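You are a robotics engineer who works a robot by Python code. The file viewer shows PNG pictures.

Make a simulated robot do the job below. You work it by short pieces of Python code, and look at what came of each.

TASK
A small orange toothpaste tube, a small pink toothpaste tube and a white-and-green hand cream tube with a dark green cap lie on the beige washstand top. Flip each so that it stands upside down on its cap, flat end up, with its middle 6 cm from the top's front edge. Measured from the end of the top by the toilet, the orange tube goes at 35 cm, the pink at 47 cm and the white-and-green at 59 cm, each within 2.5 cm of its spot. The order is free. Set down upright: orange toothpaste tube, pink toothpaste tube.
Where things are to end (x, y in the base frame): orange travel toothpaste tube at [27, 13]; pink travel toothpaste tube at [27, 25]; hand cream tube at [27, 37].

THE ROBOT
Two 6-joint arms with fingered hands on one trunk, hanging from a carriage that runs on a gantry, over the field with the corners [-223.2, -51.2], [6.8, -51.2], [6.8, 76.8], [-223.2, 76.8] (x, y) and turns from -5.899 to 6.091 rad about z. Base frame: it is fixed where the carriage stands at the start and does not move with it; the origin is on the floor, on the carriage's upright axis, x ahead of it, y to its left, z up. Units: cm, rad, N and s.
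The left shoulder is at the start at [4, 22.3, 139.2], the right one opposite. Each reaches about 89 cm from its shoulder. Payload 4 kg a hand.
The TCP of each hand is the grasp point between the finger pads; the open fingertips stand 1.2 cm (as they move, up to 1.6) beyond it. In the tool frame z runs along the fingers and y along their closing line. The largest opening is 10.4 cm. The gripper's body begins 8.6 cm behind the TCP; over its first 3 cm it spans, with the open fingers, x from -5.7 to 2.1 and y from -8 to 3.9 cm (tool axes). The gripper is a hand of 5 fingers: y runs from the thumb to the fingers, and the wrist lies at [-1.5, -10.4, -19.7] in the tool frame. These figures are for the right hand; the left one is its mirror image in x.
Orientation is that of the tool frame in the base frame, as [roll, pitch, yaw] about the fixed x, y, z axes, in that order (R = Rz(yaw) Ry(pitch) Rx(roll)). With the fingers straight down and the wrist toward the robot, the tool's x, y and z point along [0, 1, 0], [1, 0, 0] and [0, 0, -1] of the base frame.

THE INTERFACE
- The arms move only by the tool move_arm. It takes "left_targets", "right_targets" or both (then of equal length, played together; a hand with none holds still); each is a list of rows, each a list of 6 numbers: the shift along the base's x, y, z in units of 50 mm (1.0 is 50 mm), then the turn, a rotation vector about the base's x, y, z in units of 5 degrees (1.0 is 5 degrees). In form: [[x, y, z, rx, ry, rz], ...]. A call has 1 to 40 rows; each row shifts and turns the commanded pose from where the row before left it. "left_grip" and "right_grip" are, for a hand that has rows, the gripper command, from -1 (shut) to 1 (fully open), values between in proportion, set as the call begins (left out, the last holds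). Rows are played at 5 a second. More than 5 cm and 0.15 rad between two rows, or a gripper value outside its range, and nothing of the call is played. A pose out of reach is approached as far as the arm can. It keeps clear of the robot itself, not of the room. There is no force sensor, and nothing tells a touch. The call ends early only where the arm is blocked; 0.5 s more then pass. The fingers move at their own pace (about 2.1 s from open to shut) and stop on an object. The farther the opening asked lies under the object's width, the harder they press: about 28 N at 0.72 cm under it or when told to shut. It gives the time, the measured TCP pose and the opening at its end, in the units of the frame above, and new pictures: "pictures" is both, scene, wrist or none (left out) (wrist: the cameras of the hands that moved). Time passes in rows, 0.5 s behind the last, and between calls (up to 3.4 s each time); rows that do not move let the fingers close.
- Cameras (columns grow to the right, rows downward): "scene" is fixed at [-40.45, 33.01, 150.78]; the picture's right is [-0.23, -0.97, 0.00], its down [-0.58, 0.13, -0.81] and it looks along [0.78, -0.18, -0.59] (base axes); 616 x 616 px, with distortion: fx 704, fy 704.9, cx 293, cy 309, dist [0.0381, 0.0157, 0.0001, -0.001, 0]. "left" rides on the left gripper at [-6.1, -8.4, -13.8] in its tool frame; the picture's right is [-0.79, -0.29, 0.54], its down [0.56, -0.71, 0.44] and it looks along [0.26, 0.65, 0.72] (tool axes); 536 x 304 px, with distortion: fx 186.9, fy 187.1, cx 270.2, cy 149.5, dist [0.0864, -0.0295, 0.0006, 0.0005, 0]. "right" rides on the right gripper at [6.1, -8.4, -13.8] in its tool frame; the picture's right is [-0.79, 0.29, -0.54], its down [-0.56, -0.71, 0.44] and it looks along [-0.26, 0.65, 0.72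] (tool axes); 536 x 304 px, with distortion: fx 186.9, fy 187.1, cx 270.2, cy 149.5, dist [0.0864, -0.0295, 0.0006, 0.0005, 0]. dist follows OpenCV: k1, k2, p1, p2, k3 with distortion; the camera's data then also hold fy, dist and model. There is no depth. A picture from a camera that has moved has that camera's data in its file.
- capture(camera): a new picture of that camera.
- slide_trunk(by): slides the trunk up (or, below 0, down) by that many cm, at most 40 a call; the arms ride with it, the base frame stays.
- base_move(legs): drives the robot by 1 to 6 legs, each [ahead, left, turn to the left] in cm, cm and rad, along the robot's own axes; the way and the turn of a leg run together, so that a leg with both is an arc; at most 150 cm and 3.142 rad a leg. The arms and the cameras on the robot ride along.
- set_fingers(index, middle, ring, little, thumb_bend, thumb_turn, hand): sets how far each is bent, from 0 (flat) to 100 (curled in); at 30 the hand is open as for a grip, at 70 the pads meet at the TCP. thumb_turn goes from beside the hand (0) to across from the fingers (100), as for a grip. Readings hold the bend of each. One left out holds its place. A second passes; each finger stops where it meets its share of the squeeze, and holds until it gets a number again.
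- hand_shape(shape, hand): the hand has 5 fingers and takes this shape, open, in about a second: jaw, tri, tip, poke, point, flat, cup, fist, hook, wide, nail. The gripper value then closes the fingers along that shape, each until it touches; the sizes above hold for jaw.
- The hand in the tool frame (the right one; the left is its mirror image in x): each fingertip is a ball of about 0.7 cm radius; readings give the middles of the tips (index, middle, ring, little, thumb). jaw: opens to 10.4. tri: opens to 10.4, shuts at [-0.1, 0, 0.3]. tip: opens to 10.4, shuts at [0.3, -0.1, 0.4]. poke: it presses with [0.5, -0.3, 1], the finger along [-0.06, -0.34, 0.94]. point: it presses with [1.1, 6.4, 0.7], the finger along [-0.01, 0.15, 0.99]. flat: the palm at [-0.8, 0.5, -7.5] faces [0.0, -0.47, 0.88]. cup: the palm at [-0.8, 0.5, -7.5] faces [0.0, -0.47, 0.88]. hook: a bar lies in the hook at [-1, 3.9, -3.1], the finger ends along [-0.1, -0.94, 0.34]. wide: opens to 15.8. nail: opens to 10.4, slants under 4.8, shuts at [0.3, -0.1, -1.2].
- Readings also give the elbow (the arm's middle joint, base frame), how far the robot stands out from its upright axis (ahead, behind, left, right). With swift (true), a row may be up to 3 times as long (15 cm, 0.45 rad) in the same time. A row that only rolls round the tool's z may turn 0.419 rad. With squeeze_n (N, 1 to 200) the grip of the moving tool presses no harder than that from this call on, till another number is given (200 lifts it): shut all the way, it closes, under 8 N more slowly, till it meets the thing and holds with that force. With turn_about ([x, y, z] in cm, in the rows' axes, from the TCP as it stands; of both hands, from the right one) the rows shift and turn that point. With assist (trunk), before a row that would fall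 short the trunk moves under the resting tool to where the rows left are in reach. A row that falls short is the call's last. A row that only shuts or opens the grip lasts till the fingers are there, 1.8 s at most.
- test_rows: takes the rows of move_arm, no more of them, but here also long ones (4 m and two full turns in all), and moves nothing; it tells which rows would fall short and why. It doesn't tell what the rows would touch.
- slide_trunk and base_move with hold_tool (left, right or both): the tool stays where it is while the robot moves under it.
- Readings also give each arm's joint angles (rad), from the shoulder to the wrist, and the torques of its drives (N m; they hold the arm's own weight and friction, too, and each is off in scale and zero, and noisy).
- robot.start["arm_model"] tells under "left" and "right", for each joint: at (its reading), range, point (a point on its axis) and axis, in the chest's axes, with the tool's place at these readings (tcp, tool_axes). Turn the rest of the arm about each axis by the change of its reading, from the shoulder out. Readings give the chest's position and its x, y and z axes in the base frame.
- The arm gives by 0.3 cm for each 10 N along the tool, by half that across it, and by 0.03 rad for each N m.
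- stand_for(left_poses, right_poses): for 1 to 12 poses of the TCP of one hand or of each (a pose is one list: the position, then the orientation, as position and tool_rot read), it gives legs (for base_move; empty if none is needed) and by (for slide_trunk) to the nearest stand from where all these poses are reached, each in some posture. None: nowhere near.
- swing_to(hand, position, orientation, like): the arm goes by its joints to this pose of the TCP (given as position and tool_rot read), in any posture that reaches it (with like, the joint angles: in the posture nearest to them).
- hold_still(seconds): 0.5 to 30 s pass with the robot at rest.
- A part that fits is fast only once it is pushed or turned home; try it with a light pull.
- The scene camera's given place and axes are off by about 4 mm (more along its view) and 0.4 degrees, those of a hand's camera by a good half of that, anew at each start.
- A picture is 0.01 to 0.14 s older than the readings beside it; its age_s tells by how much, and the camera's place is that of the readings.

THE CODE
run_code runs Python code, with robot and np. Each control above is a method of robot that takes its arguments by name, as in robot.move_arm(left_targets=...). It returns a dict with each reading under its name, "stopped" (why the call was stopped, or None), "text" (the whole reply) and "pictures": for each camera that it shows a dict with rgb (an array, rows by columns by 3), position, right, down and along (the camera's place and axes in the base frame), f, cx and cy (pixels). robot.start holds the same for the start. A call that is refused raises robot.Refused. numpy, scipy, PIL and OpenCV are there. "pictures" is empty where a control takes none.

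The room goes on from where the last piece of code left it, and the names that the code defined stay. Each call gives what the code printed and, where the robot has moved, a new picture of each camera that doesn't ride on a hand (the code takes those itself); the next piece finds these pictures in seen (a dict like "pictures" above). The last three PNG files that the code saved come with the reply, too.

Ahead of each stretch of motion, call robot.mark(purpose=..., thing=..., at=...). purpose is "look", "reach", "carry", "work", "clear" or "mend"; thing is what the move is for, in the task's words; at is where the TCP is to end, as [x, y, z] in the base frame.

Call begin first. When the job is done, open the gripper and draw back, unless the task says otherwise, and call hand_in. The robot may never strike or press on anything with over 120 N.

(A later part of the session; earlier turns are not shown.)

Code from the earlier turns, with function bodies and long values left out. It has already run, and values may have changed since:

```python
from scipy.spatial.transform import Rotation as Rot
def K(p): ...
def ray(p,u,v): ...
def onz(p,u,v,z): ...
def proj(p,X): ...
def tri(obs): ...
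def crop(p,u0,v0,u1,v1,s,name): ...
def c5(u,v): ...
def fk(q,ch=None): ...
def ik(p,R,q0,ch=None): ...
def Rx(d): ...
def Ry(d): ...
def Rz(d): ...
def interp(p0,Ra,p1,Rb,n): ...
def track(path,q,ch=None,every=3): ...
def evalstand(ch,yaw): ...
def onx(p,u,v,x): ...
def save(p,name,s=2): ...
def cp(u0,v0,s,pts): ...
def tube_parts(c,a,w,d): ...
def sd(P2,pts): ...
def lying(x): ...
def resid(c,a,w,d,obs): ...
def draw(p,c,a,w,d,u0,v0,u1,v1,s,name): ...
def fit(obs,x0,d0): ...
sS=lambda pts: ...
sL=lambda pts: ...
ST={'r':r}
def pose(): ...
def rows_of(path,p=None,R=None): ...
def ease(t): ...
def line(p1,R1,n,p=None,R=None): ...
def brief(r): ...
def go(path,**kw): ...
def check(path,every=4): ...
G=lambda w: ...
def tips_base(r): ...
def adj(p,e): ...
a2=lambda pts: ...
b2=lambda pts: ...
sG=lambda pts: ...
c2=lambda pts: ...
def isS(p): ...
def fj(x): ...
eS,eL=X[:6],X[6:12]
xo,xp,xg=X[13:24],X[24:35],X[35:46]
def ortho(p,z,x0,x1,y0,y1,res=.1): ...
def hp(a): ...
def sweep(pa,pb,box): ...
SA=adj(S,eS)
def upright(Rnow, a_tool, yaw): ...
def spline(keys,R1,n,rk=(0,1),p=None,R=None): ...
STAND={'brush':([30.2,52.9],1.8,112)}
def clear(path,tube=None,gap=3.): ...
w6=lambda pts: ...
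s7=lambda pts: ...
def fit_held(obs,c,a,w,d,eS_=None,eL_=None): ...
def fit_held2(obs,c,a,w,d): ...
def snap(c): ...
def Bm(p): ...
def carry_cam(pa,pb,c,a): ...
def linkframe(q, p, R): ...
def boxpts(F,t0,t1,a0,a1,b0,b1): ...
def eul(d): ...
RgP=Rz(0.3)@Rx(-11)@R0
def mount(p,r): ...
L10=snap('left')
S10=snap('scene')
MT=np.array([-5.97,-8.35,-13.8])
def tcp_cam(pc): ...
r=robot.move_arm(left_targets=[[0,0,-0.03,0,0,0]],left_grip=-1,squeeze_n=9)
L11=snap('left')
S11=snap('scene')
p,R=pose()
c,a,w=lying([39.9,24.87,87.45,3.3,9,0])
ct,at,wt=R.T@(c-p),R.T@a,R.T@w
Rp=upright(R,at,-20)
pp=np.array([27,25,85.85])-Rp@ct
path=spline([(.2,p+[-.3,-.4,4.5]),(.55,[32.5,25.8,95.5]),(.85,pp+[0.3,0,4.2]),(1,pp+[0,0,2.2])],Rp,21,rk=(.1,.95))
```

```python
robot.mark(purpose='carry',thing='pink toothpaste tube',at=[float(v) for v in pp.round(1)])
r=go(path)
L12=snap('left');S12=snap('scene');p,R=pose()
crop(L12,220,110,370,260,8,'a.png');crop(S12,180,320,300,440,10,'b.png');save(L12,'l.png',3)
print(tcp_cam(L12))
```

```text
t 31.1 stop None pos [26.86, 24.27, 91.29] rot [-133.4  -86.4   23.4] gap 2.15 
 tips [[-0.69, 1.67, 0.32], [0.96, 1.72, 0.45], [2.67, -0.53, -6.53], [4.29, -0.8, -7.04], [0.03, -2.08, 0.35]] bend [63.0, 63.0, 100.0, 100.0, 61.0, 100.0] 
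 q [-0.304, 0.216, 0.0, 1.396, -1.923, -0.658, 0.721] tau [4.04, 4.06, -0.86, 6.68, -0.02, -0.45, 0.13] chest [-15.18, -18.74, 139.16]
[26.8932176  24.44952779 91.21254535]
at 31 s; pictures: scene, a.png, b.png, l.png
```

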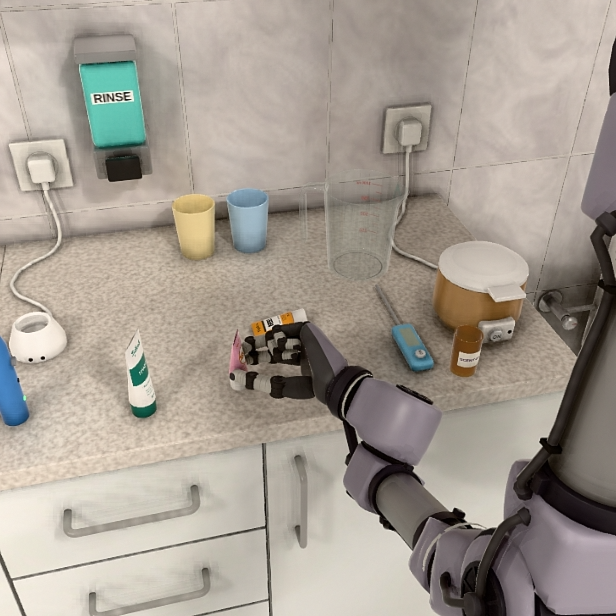

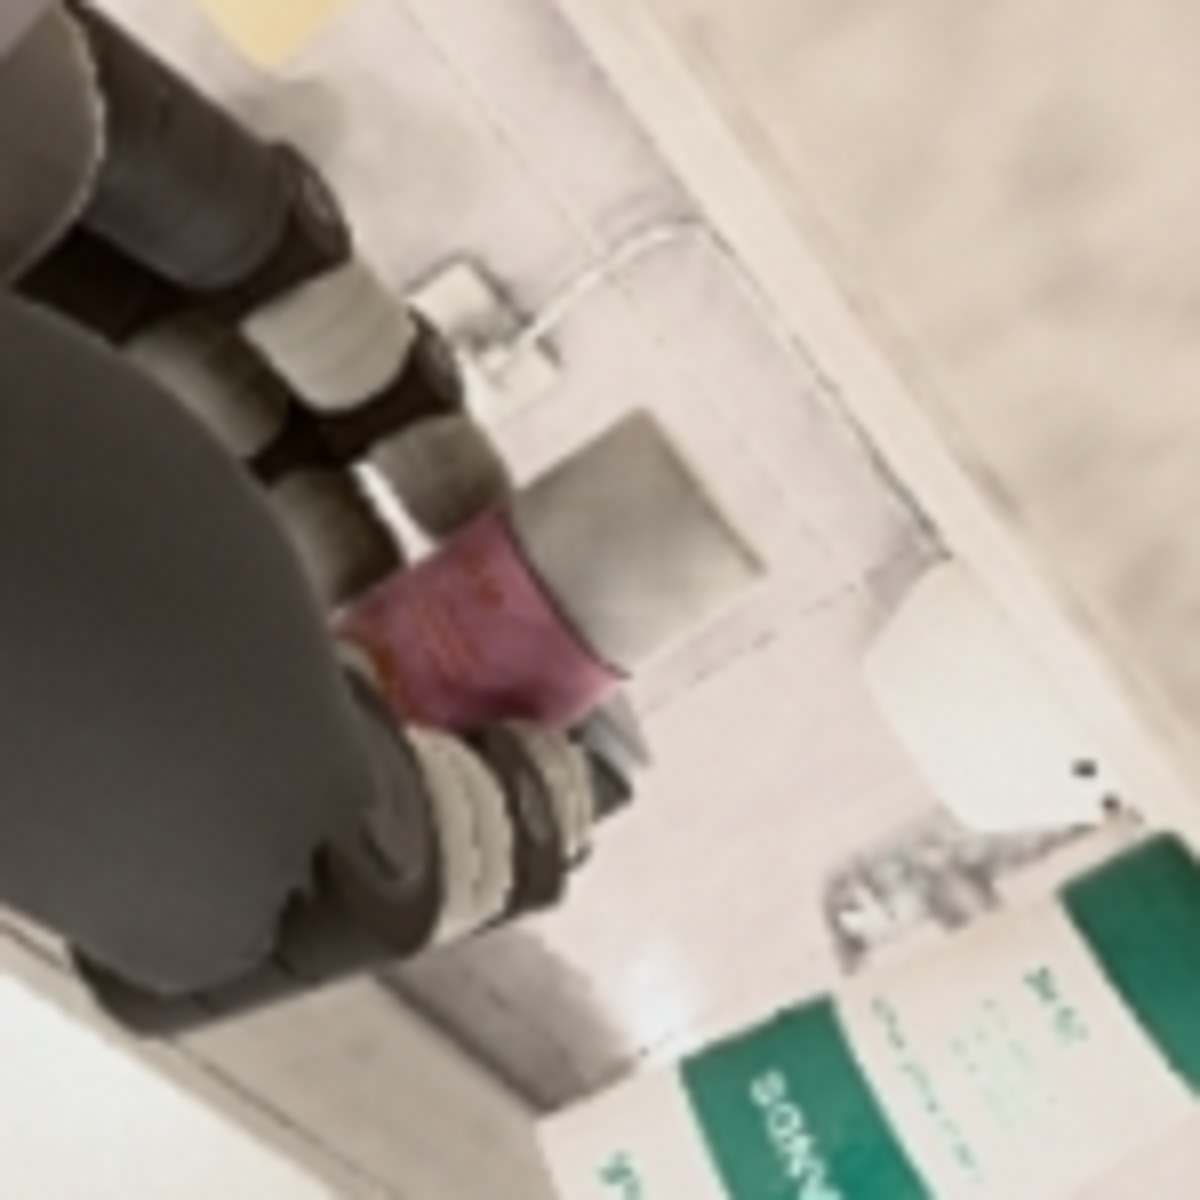

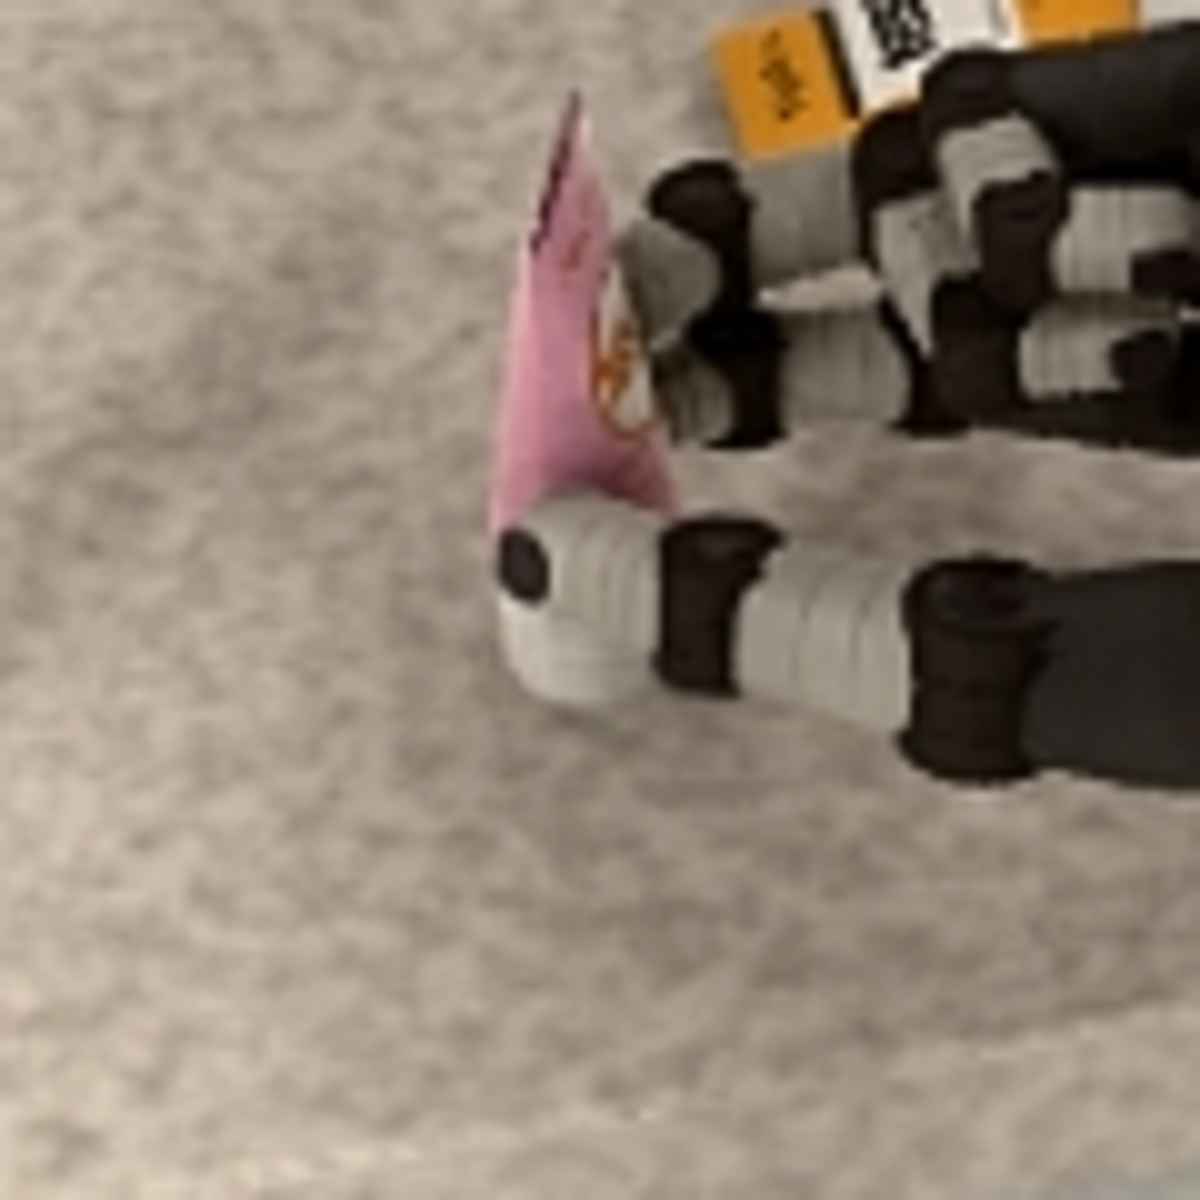

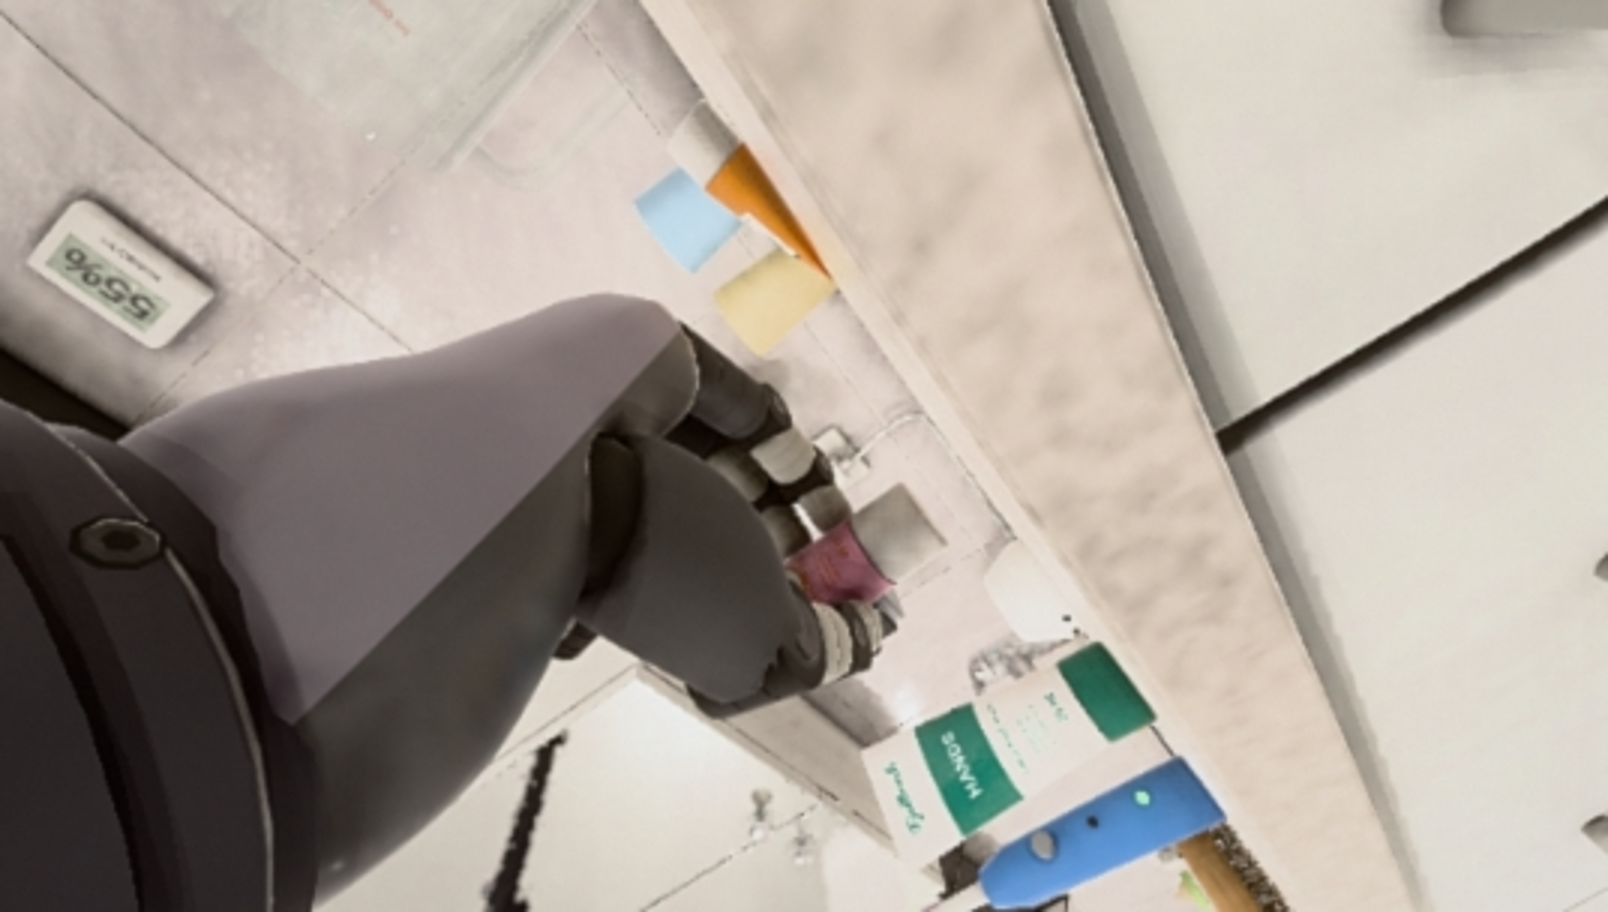

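```python
eL_old=eL.copy();eL=np.zeros(6)
w8=lambda pts:cp(220,110,8,pts); s10=lambda pts:cp(180,320,10,pts)
obs=[(S12,'t+',s10([(577,88)])),(S12,'t-',s10([(530,255)])),(S12,'body',s10([(505,400),(492,520),(607,210),(678,495)])),(S12,'cap',s10([(500,620),(520,675),(590,708),(640,695)])),
(L12,'cap',w8([(540,474),(630,412),(660,418),(712,490),(762,565),(750,592),(650,660)])),(L12,'sh',w8([(515,540),(555,610),(605,665)])),(L12,'body',w8([(420,560),(350,605)]))]
c1,a1,w1=fit_held2(obs,p+R@ct,R@at,R@wt,xp[6:])
draw(L12,c1,a1,w1,xp[6:],220,110,370,260,8,'a.png')
draw(adj(S12,eS+[0.1,0.5,0,0,0,0]),c1,a1,w1,xp[6:],180,320,300,440,8,'b.png')
for uv in [(672,0),(785,160),(1040,520),(1200,740)]: print(onx(L12,uv[0]/3-.33,uv[1]/3-.33,21.1).round(2))
print(L12['position'],'green cap foot',onx(L12,1128/3,678/3,27).round(2))
```

```text
c [27.23 25.16 88.01] lean deg [-0.8  1.6] x [ 0.4   0.39  0.18 -1.15 -0.7   1.25 -0.38  0.22] rms 0.3
[21.1  13.12 85.94]
[21.1  14.8  85.88]
[21.1  21.5  85.75]
[21.1  29.61 85.62]
[14.02 14.19 86.23] green cap foot [27.   36.65 85.97]
at 31 s; pictures: a.png, b.png
```

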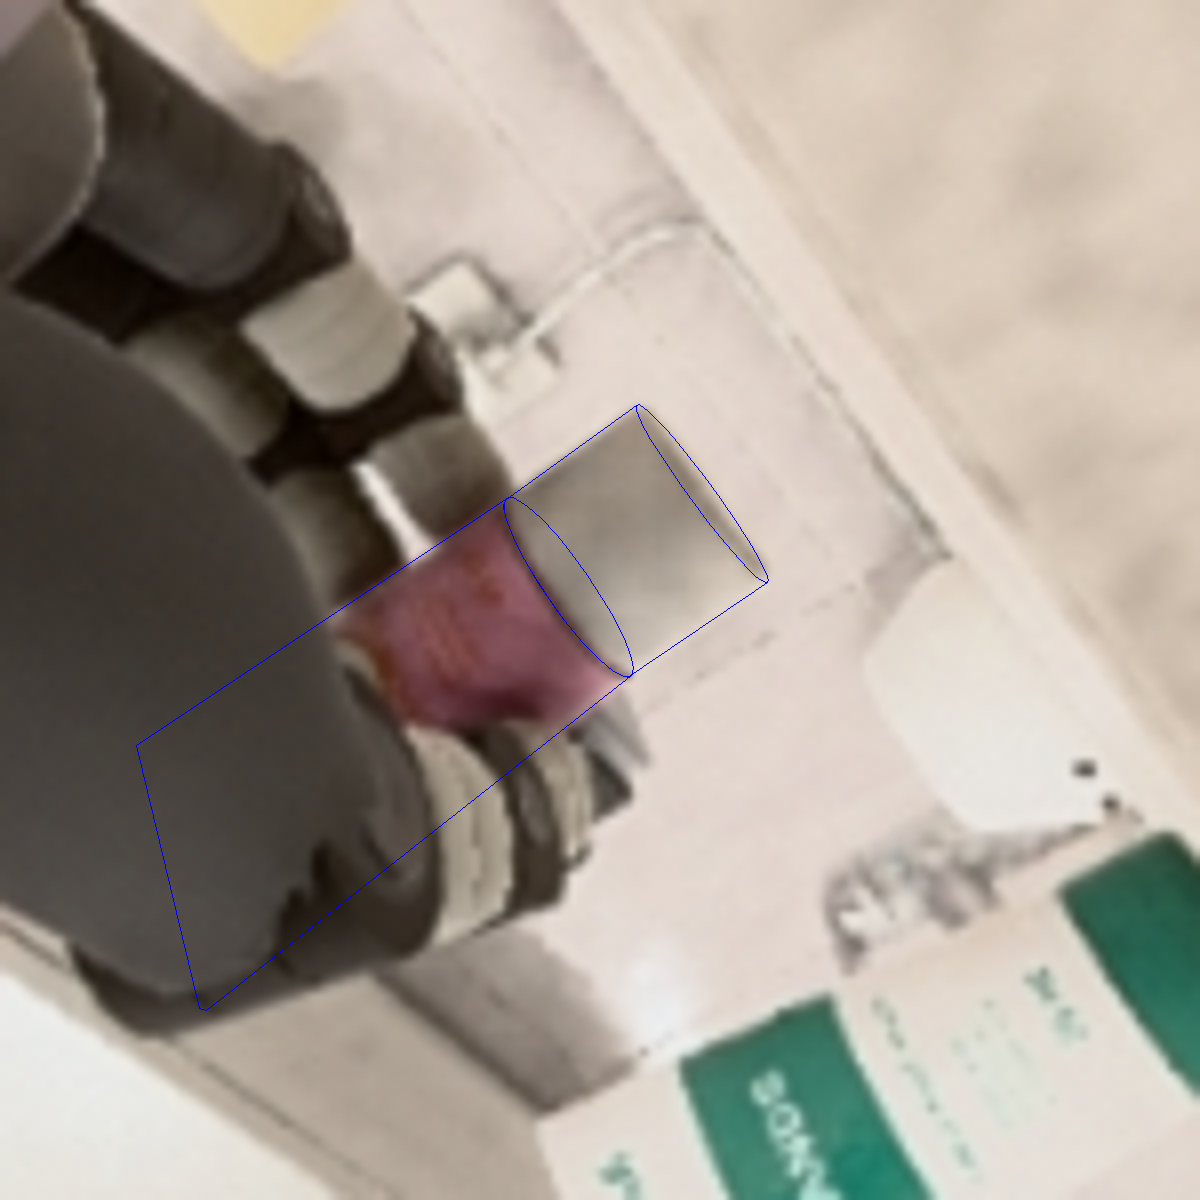

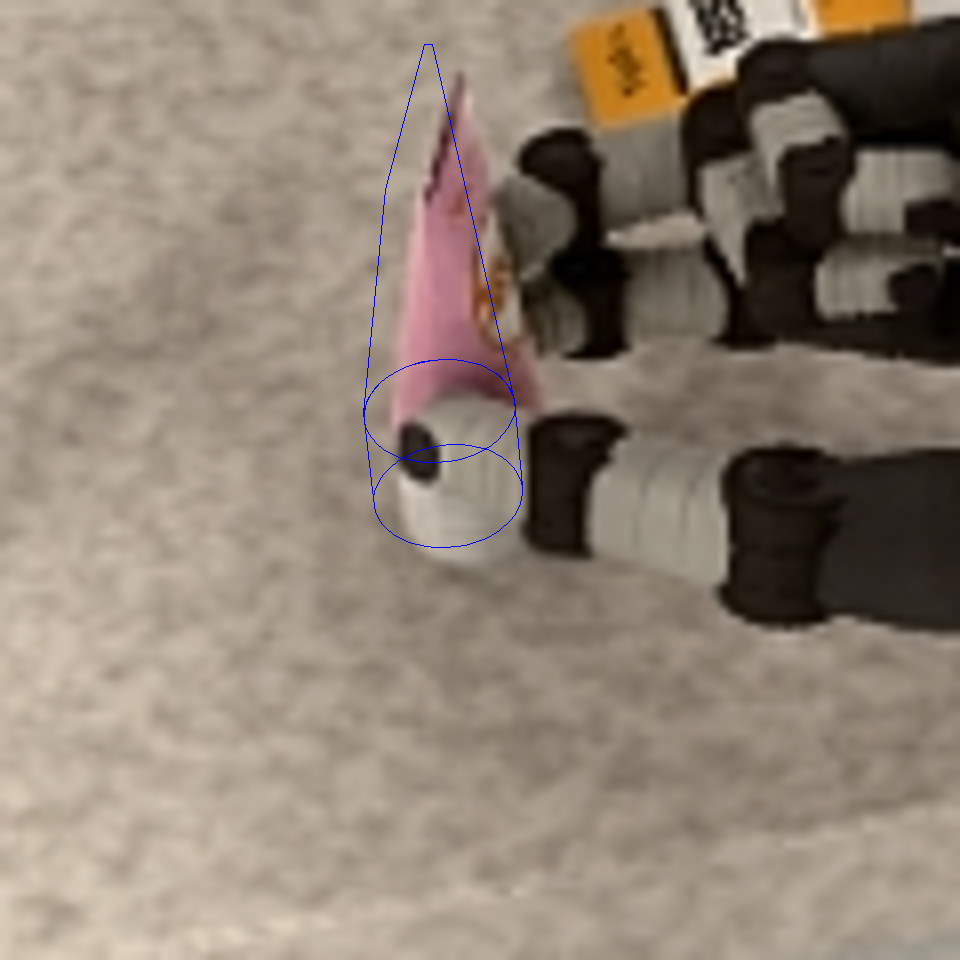

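```python
ct1,at1=R.T@(c1-p),R.T@a1
v=np.cross(a1,[0,0,1]);Rp=Rot.from_rotvec(v*.5).as_matrix()@R
pp=np.array([27.15,25.1,85.86])-Rp@ct1;print(pp-p)
robot.mark(purpose='carry',thing='pink toothpaste tube',at=[float(x) for x in pp.round(1)])
r=go(line(pp,Rp,6))
L13=snap('left');S13=snap('scene');print(carry_cam(L12,L13,c1,a1))
crop(S13,180,320,300,440,9,'b.png');crop(L13,220,110,370,260,6,'a.png')
```

```text
[-0.05825344 -0.10111205 -2.16175658]
t 32.8 stop None pos [26.87, 24.09, 89.36] rot [-113.8  -86.5    4.1] gap 2.13 
 tips [[-0.69, 1.67, 0.32], [0.96, 1.72, 0.45], [2.76, -0.37, -6.59], [4.31, -0.66, -6.99], [0.03, -2.08, 0.35]] bend [63.0, 62.0, 100.0, 100.0, 61.0, 100.0] 
 q [-0.271, 0.208, 0.0, 1.3, -2.018, -0.686, 0.806] tau [3.28, 3.33, -1.05, 5.07, 0.32, -0.08, 0.27] chest [-15.17, -18.73, 139.17]
(array([27.19689979, 25.06352249, 86.0523438 ]), array([-0.01143965,  0.00650387,  0.99993811]))
at 33 s; pictures: scene, b.png, a.png
```

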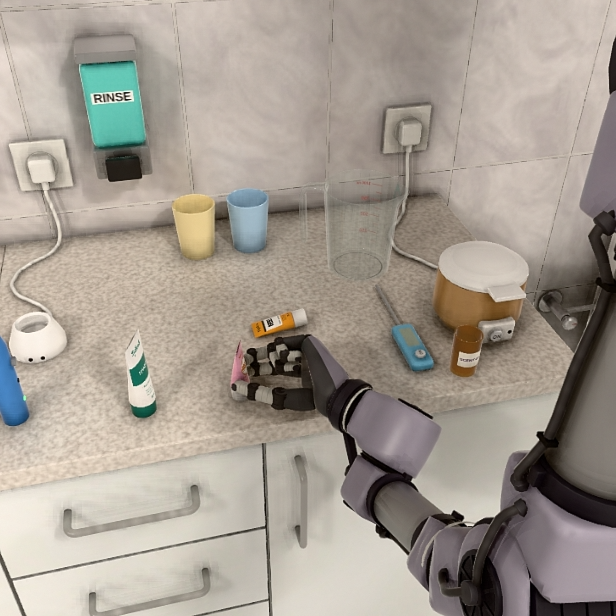

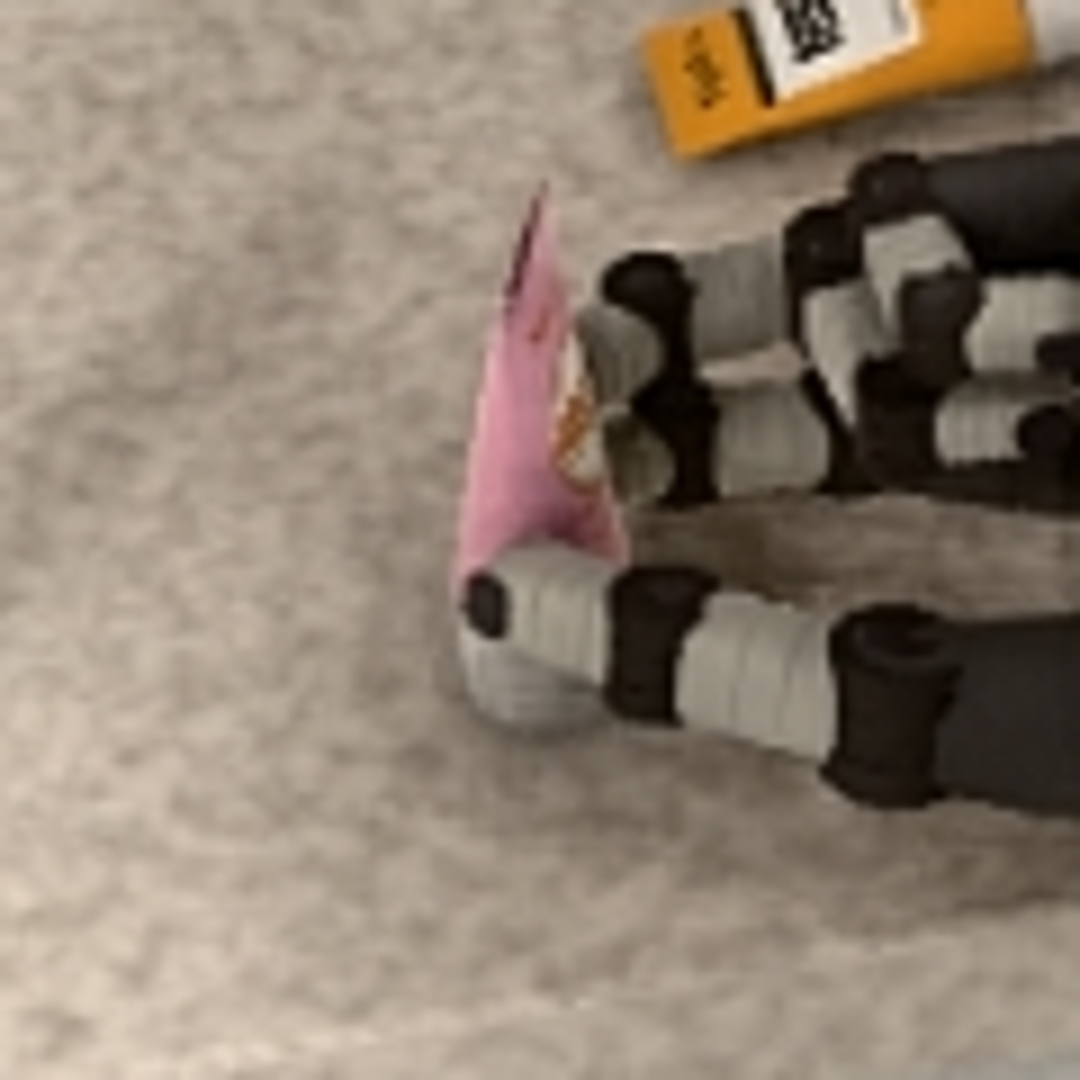

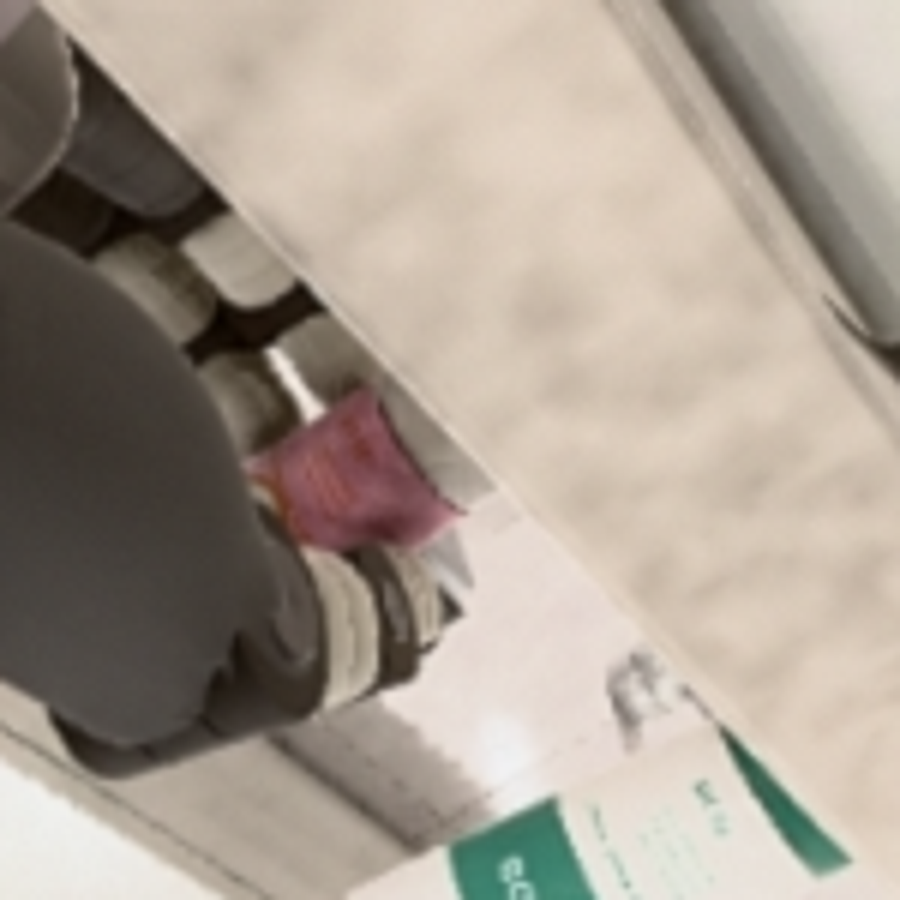

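```python
robot.mark(purpose='clear',thing='pink toothpaste tube',at=ST['r']['left_position'])
r=robot.move_arm(left_targets=[[0,0,0,0,0,0]],left_grip=G(5.2));ST['r']=r;brief(r)
L14=snap('left');S14=snap('scene');crop(S14,180,320,300,440,9,'b.png');crop(L14,220,110,370,260,6,'a.png')
```

```text
t 34.4 stop None pos [26.83, 24.24, 89.36] rot [-114.6  -86.3    4.9] gap 5.13 
 tips [[-0.91, 3.33, 0.43], [0.96, 3.36, 0.4], [2.58, -0.71, -5.6], [4.25, -0.92, -6.15], [0.08, -3.38, 0.31]] bend [50.0, 50.0, 95.0, 96.0, 50.0, 100.0] 
 q [-0.272, 0.208, 0.0, 1.3, -2.016, -0.684, 0.808] tau [4.85, 4.25, -1.07, 6.17, -0.06, -0.62, 0.2] chest [-15.18, -18.74, 139.16]
at 34 s; pictures: scene, b.png, a.png
```

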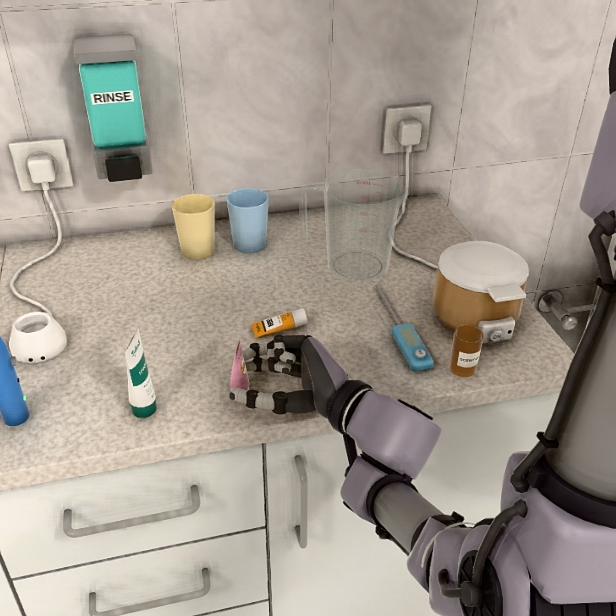

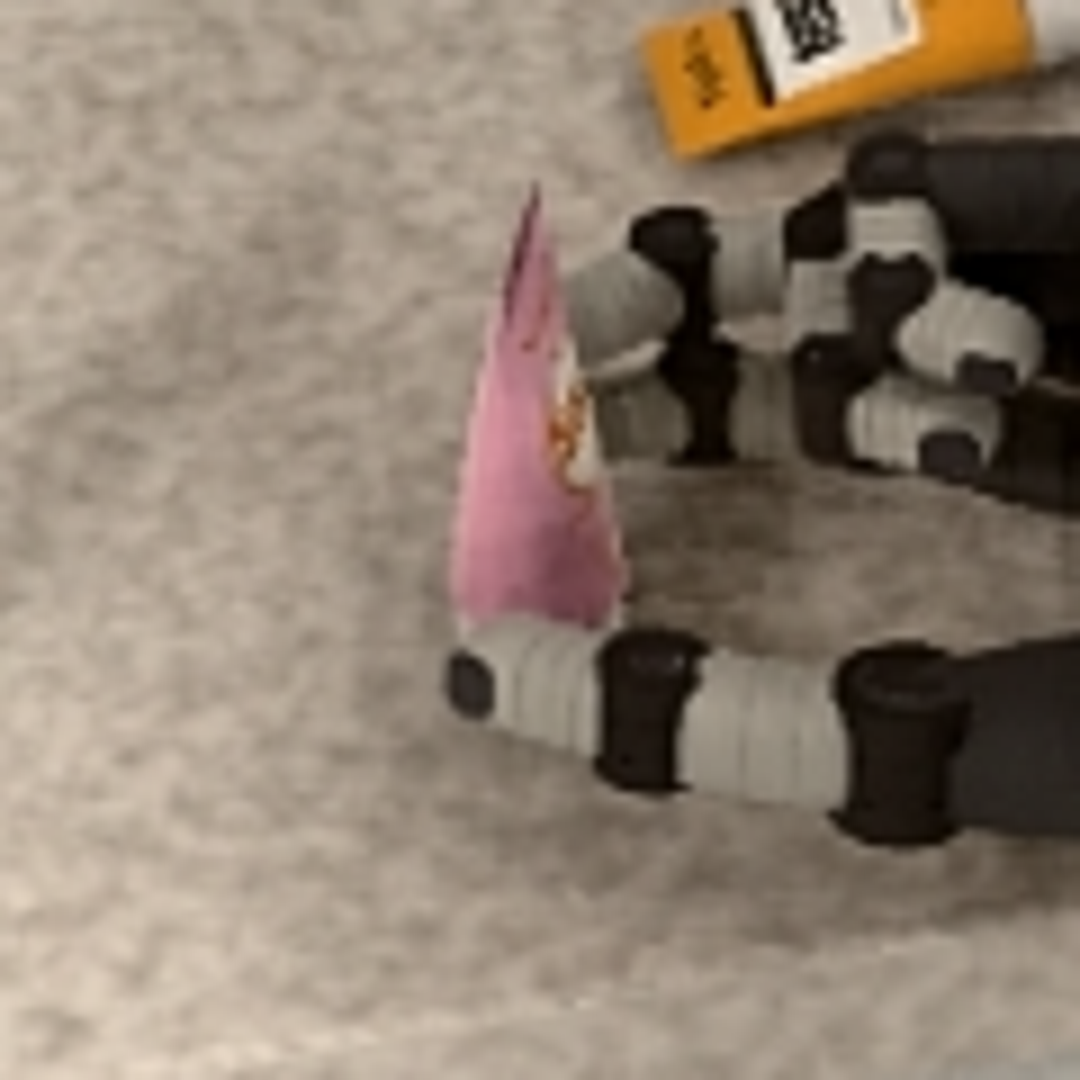

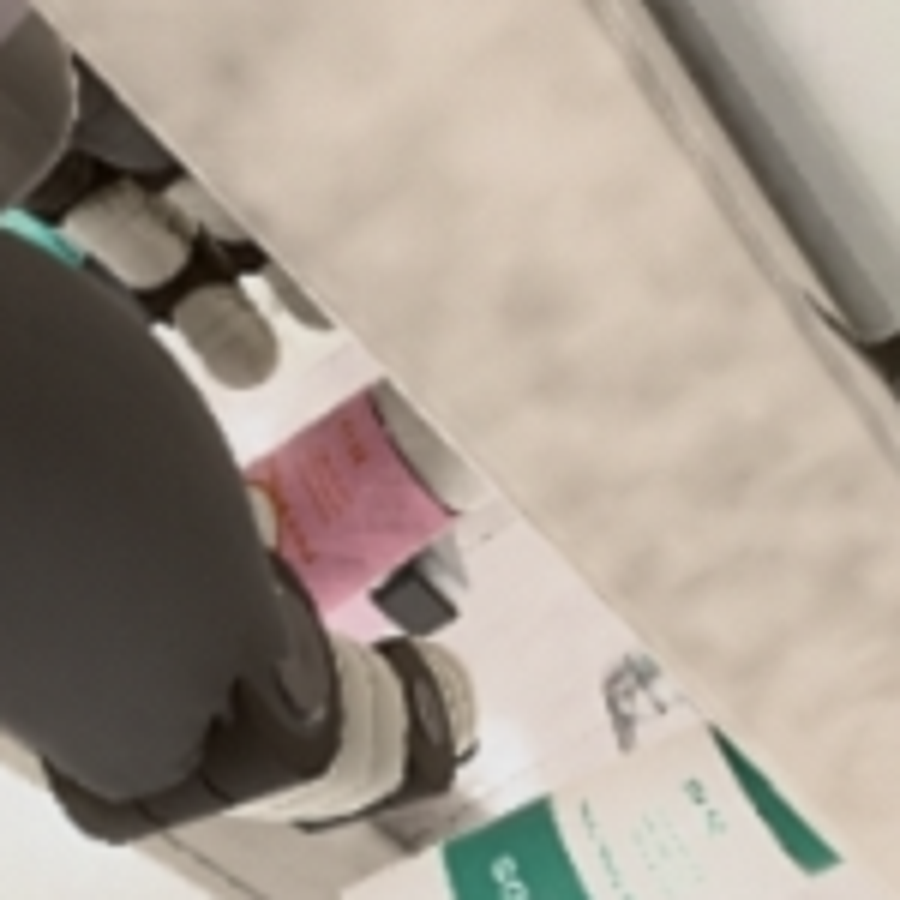

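```python
STAND['pink']=([27.1,25],1.7,94)
p,R=pose();back=-R[:,2]*[1,1,0]
pb=p+back*4.3+[0,0,1.2]
robot.mark(purpose='clear',thing='pink toothpaste tube',at=[float(x) for x in pb.round(1)])
r=go(line(pb,R,5));snap('left')
path=spline([(.35,[28.5,17.2,95.5]),(.72,[36,16.4,96]),(1,[39.85,16.45,92.5])],RgP,18,rk=(0.03,.98))
clear(path+line([39.85,16.45,87.45],RgP,3,*path[-1]),gap=5.2)
```

```text
t 35.8 stop None pos [25.34, 20.15, 90.31] rot [-114.6  -86.3    4.9] gap 5.14 
 tips [[-0.91, 3.33, 0.43], [0.96, 3.36, 0.4], [2.57, -0.7, -5.43], [4.19, -0.91, -6.22], [0.08, -3.38, 0.31]] bend [50.0, 50.0, 95.0, 96.0, 50.0, 100.0] 
 q [-0.33, 0.119, 0.0, 1.4, -2.039, -0.691, 0.726] tau [4.21, 2.3, -1.11, 6.07, -0.19, -0.68, 0.23] chest [-15.18, -18.74, 139.16]
{'top/h0': (5.1, 'h0', 2), 'brush': (23.4, 'arm', 17), 'green': (9.6, 'arm', 20), 'pink': (3.5, 'tip', 0), 'top/h1': (8.7, 'h1', 0), 'top': (2.4, 'h5', 0), 'top/arm': (10.1, 'arm', 0), 'top/tip': (0.3, 'tip', 20)} 
margin 0.29 maxdq [0.06 0.07 0.09 0.27 0.12 0.24] maxrow cm 2.4 rad 0.13 qend [ 0.2   0.3   1.46  0.49 -1.03 -0.01]
every row is in reach
at 36 s; pictures: scene
```

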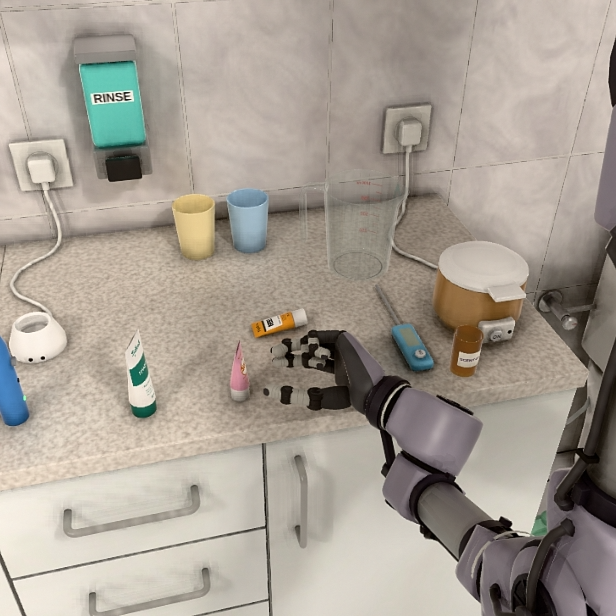

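```python
robot.mark(purpose='reach',thing='orange toothpaste tube',at=[39.85,16.45,92.5])
r=go(path)
L15=snap('left');S15=snap('scene')
draw(adj(L15,eL_old),*lying(xo),xo[6:],220,110,370,260,8,'a.png')
print(tcp_cam(L15))
```

```text
t 39.9 stop None pos [40.03, 16.46, 92.48] rot [-180.    11.2   90.3] gap 5.14 
 tips [[-0.91, 3.33, 0.43], [0.96, 3.36, 0.4], [2.57, -0.7, -5.43], [4.19, -0.91, -6.22], [0.08, -3.38, 0.31]] bend [50.0, 50.0, 95.0, 96.0, 50.0, 100.0] 
 q [0.204, 0.339, 0.0, 1.607, 0.497, -1.157, 0.07] tau [13.37, 6.92, -1.15, 6.68, -0.64, 0.84, 0.09] chest [-15.18, -18.74, 139.16]
[39.94514939 16.53528282 92.54990346]
at 40 s; pictures: scene, a.png
```

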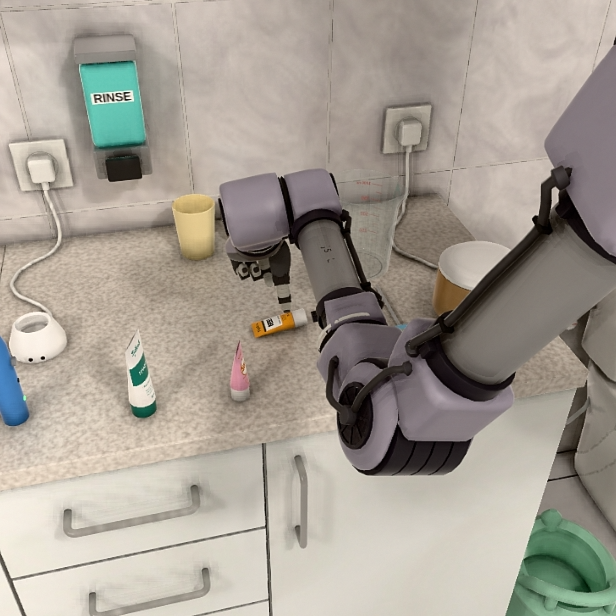

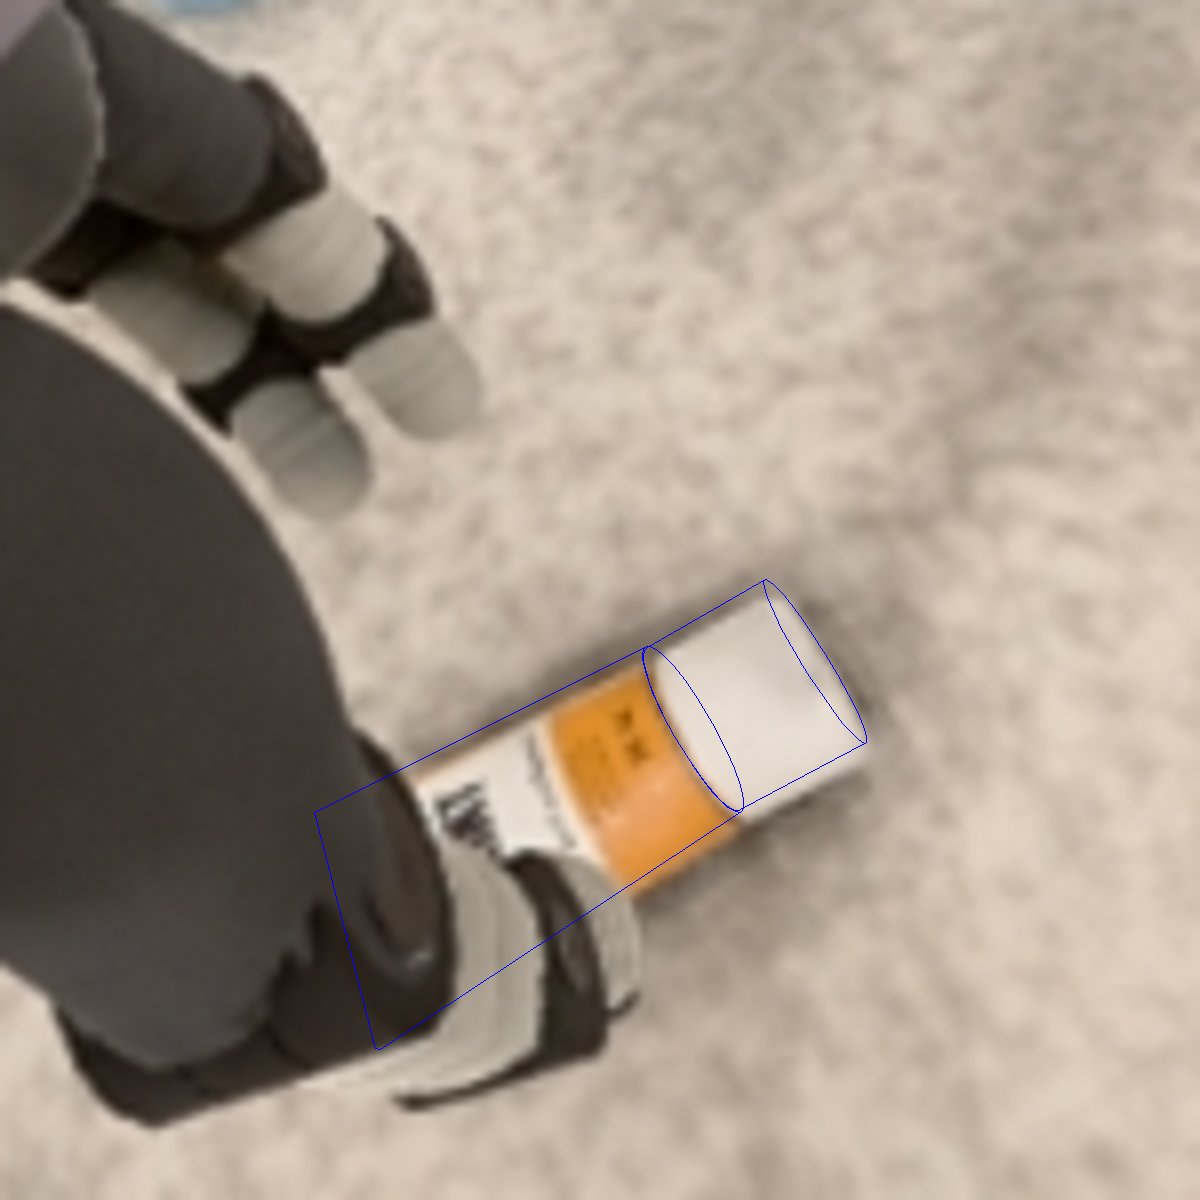

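```python
robot.mark(purpose='reach',thing='orange toothpaste tube',at=[39.8,16.4,87.45])
r=go(line([39.82,16.42,87.42],RgP,6))
L16=snap('left');S16=snap('scene');crop(L16,220,110,370,260,7,'a.png');print(tcp_cam(L16))
```

```text
t 41.5 stop None pos [39.75, 16.43, 87.6] rot [179.9  11.2  90.3] gap 5.14 
 tips [[-0.91, 3.33, 0.43], [0.96, 3.36, 0.4], [2.57, -0.7, -5.43], [4.19, -0.91, -6.22], [0.08, -3.38, 0.31]] bend [50.0, 50.0, 95.0, 96.0, 50.0, 100.0] 
 q [0.194, 0.302, 0.0, 1.477, 0.494, -1.03, -0.003] tau [13.28, 6.26, -1.02, 7.01, -0.8, 0.77, 0.17] chest [-15.17, -18.74, 139.16]
[39.74527867 16.49897829 87.50781973]
at 41 s; pictures: scene, a.png
```

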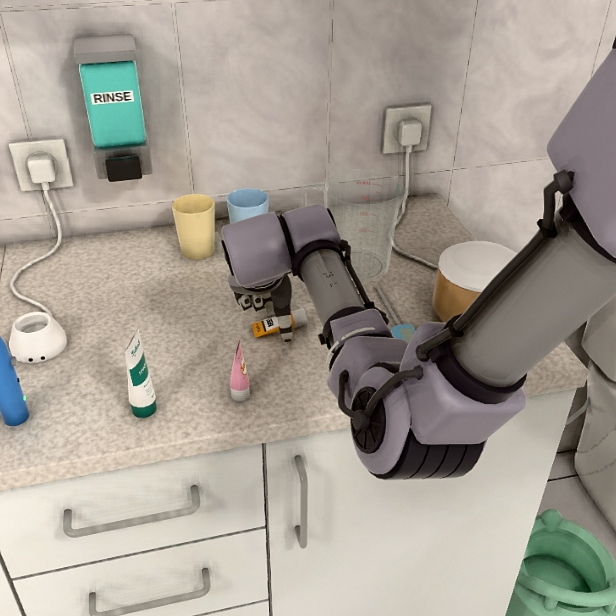

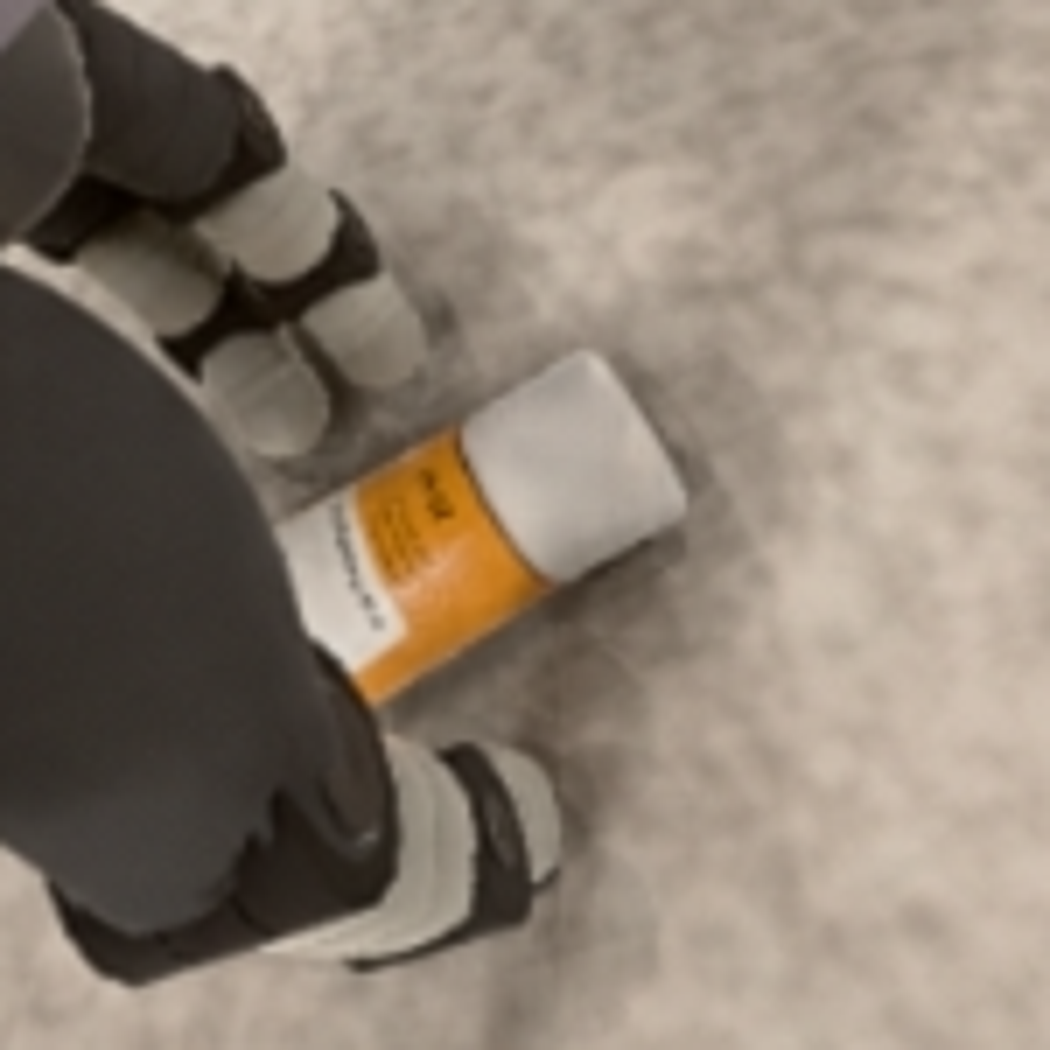

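```python
r=robot.move_arm(left_targets=[[0,0,-0.02,0,0,0]],left_grip=-1,squeeze_n=8);ST['r']=r;brief(r)
L17=snap('left');S17=snap('scene');crop(L17,220,110,370,260,7,'a.png');crop(S17,220,270,340,370,8,'b.png')
p,R=pose();c,a,w=lying([39.9,12.9,87.45,2.5,9.3,0])
ct,at,wt=R.T@(c-p),R.T@a,R.T@w;print(ct,at)
Rp=upright(R,at,-20);pp=np.array([27,13,85.9])-Rp@ct;print(pp)
path=spline([(.2,p+[-.3,-.3,4.5]),(.55,[32.5,14.2,95.5]),(.85,pp+[0.3,0,4.2]),(1,pp+[0,0,2.2])],Rp,21,rk=(.1,.95))
STAND['scent']=([27,-7.5],2.3,93.5)
print('scent',onz(SA,463,368,86.3))
clear(path+[(pp,Rp)],(ct,at,7.9,1.2),gap=2.5)
```

```text
t 42.1 stop None pos [39.7, 16.56, 87.4] rot [179.9  11.2  90.3] gap 4.06 
 tips [[-0.8, 2.71, 0.37], [1.12, 2.59, 0.36], [2.57, -0.7, -5.43], [4.19, -0.91, -6.22], [-0.01, -2.94, 0.32]] bend [55.0, 56.0, 95.0, 96.0, 53.0, 100.0] 
 q [0.194, 0.3, 0.0, 1.473, 0.492, -1.026, -0.003] tau [13.43, 6.35, -1.14, 6.86, -0.71, 0.86, 0.16] chest [-15.18, -18.74, 139.16]
[-3.60129519  0.17990004  0.66061255] [ 0.9987511  -0.03786323 -0.03259772]
[26.77395363 12.50468504 89.5251436 ]
scent [25.47277083 -5.66112758 86.3       ]
{'top/h0': (4.1, 'h0', 19), 'brush': (23.4, 'arm', 0), 'green': (9.7, 'arm', 0), 'pink': (5.5, 'h3', 0), 'scent': (7.7, 'h3', 21), 'top/h1': (7.0, 'h1', 21), 'top': (1.3, 'h5', 21), 'top/arm': (8.4, 'arm', 21), 'top/tip': (0.7, 'tip', 0), 'top/tube': (-0.4, 'tube', 0)} 
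margin 0.19 maxdq [0.05 0.07 0.09 0.26 0.11 0.2 ] maxrow cm 2.2 rad 0.124 qend [-0.28 -0.06  1.33 -2.21 -0.73  0.74]
left hand would fall short: row 13, 14, 15, 16, 17, 18 (row 13: the arm would meet the robot's body; short by 0.3 cm and 0.035 rad; another posture of the arm reaches the last pose; with assist the robot looks for a place from which the rows are in reach)
at 42 s; pictures: scene, a.png, b.png
```

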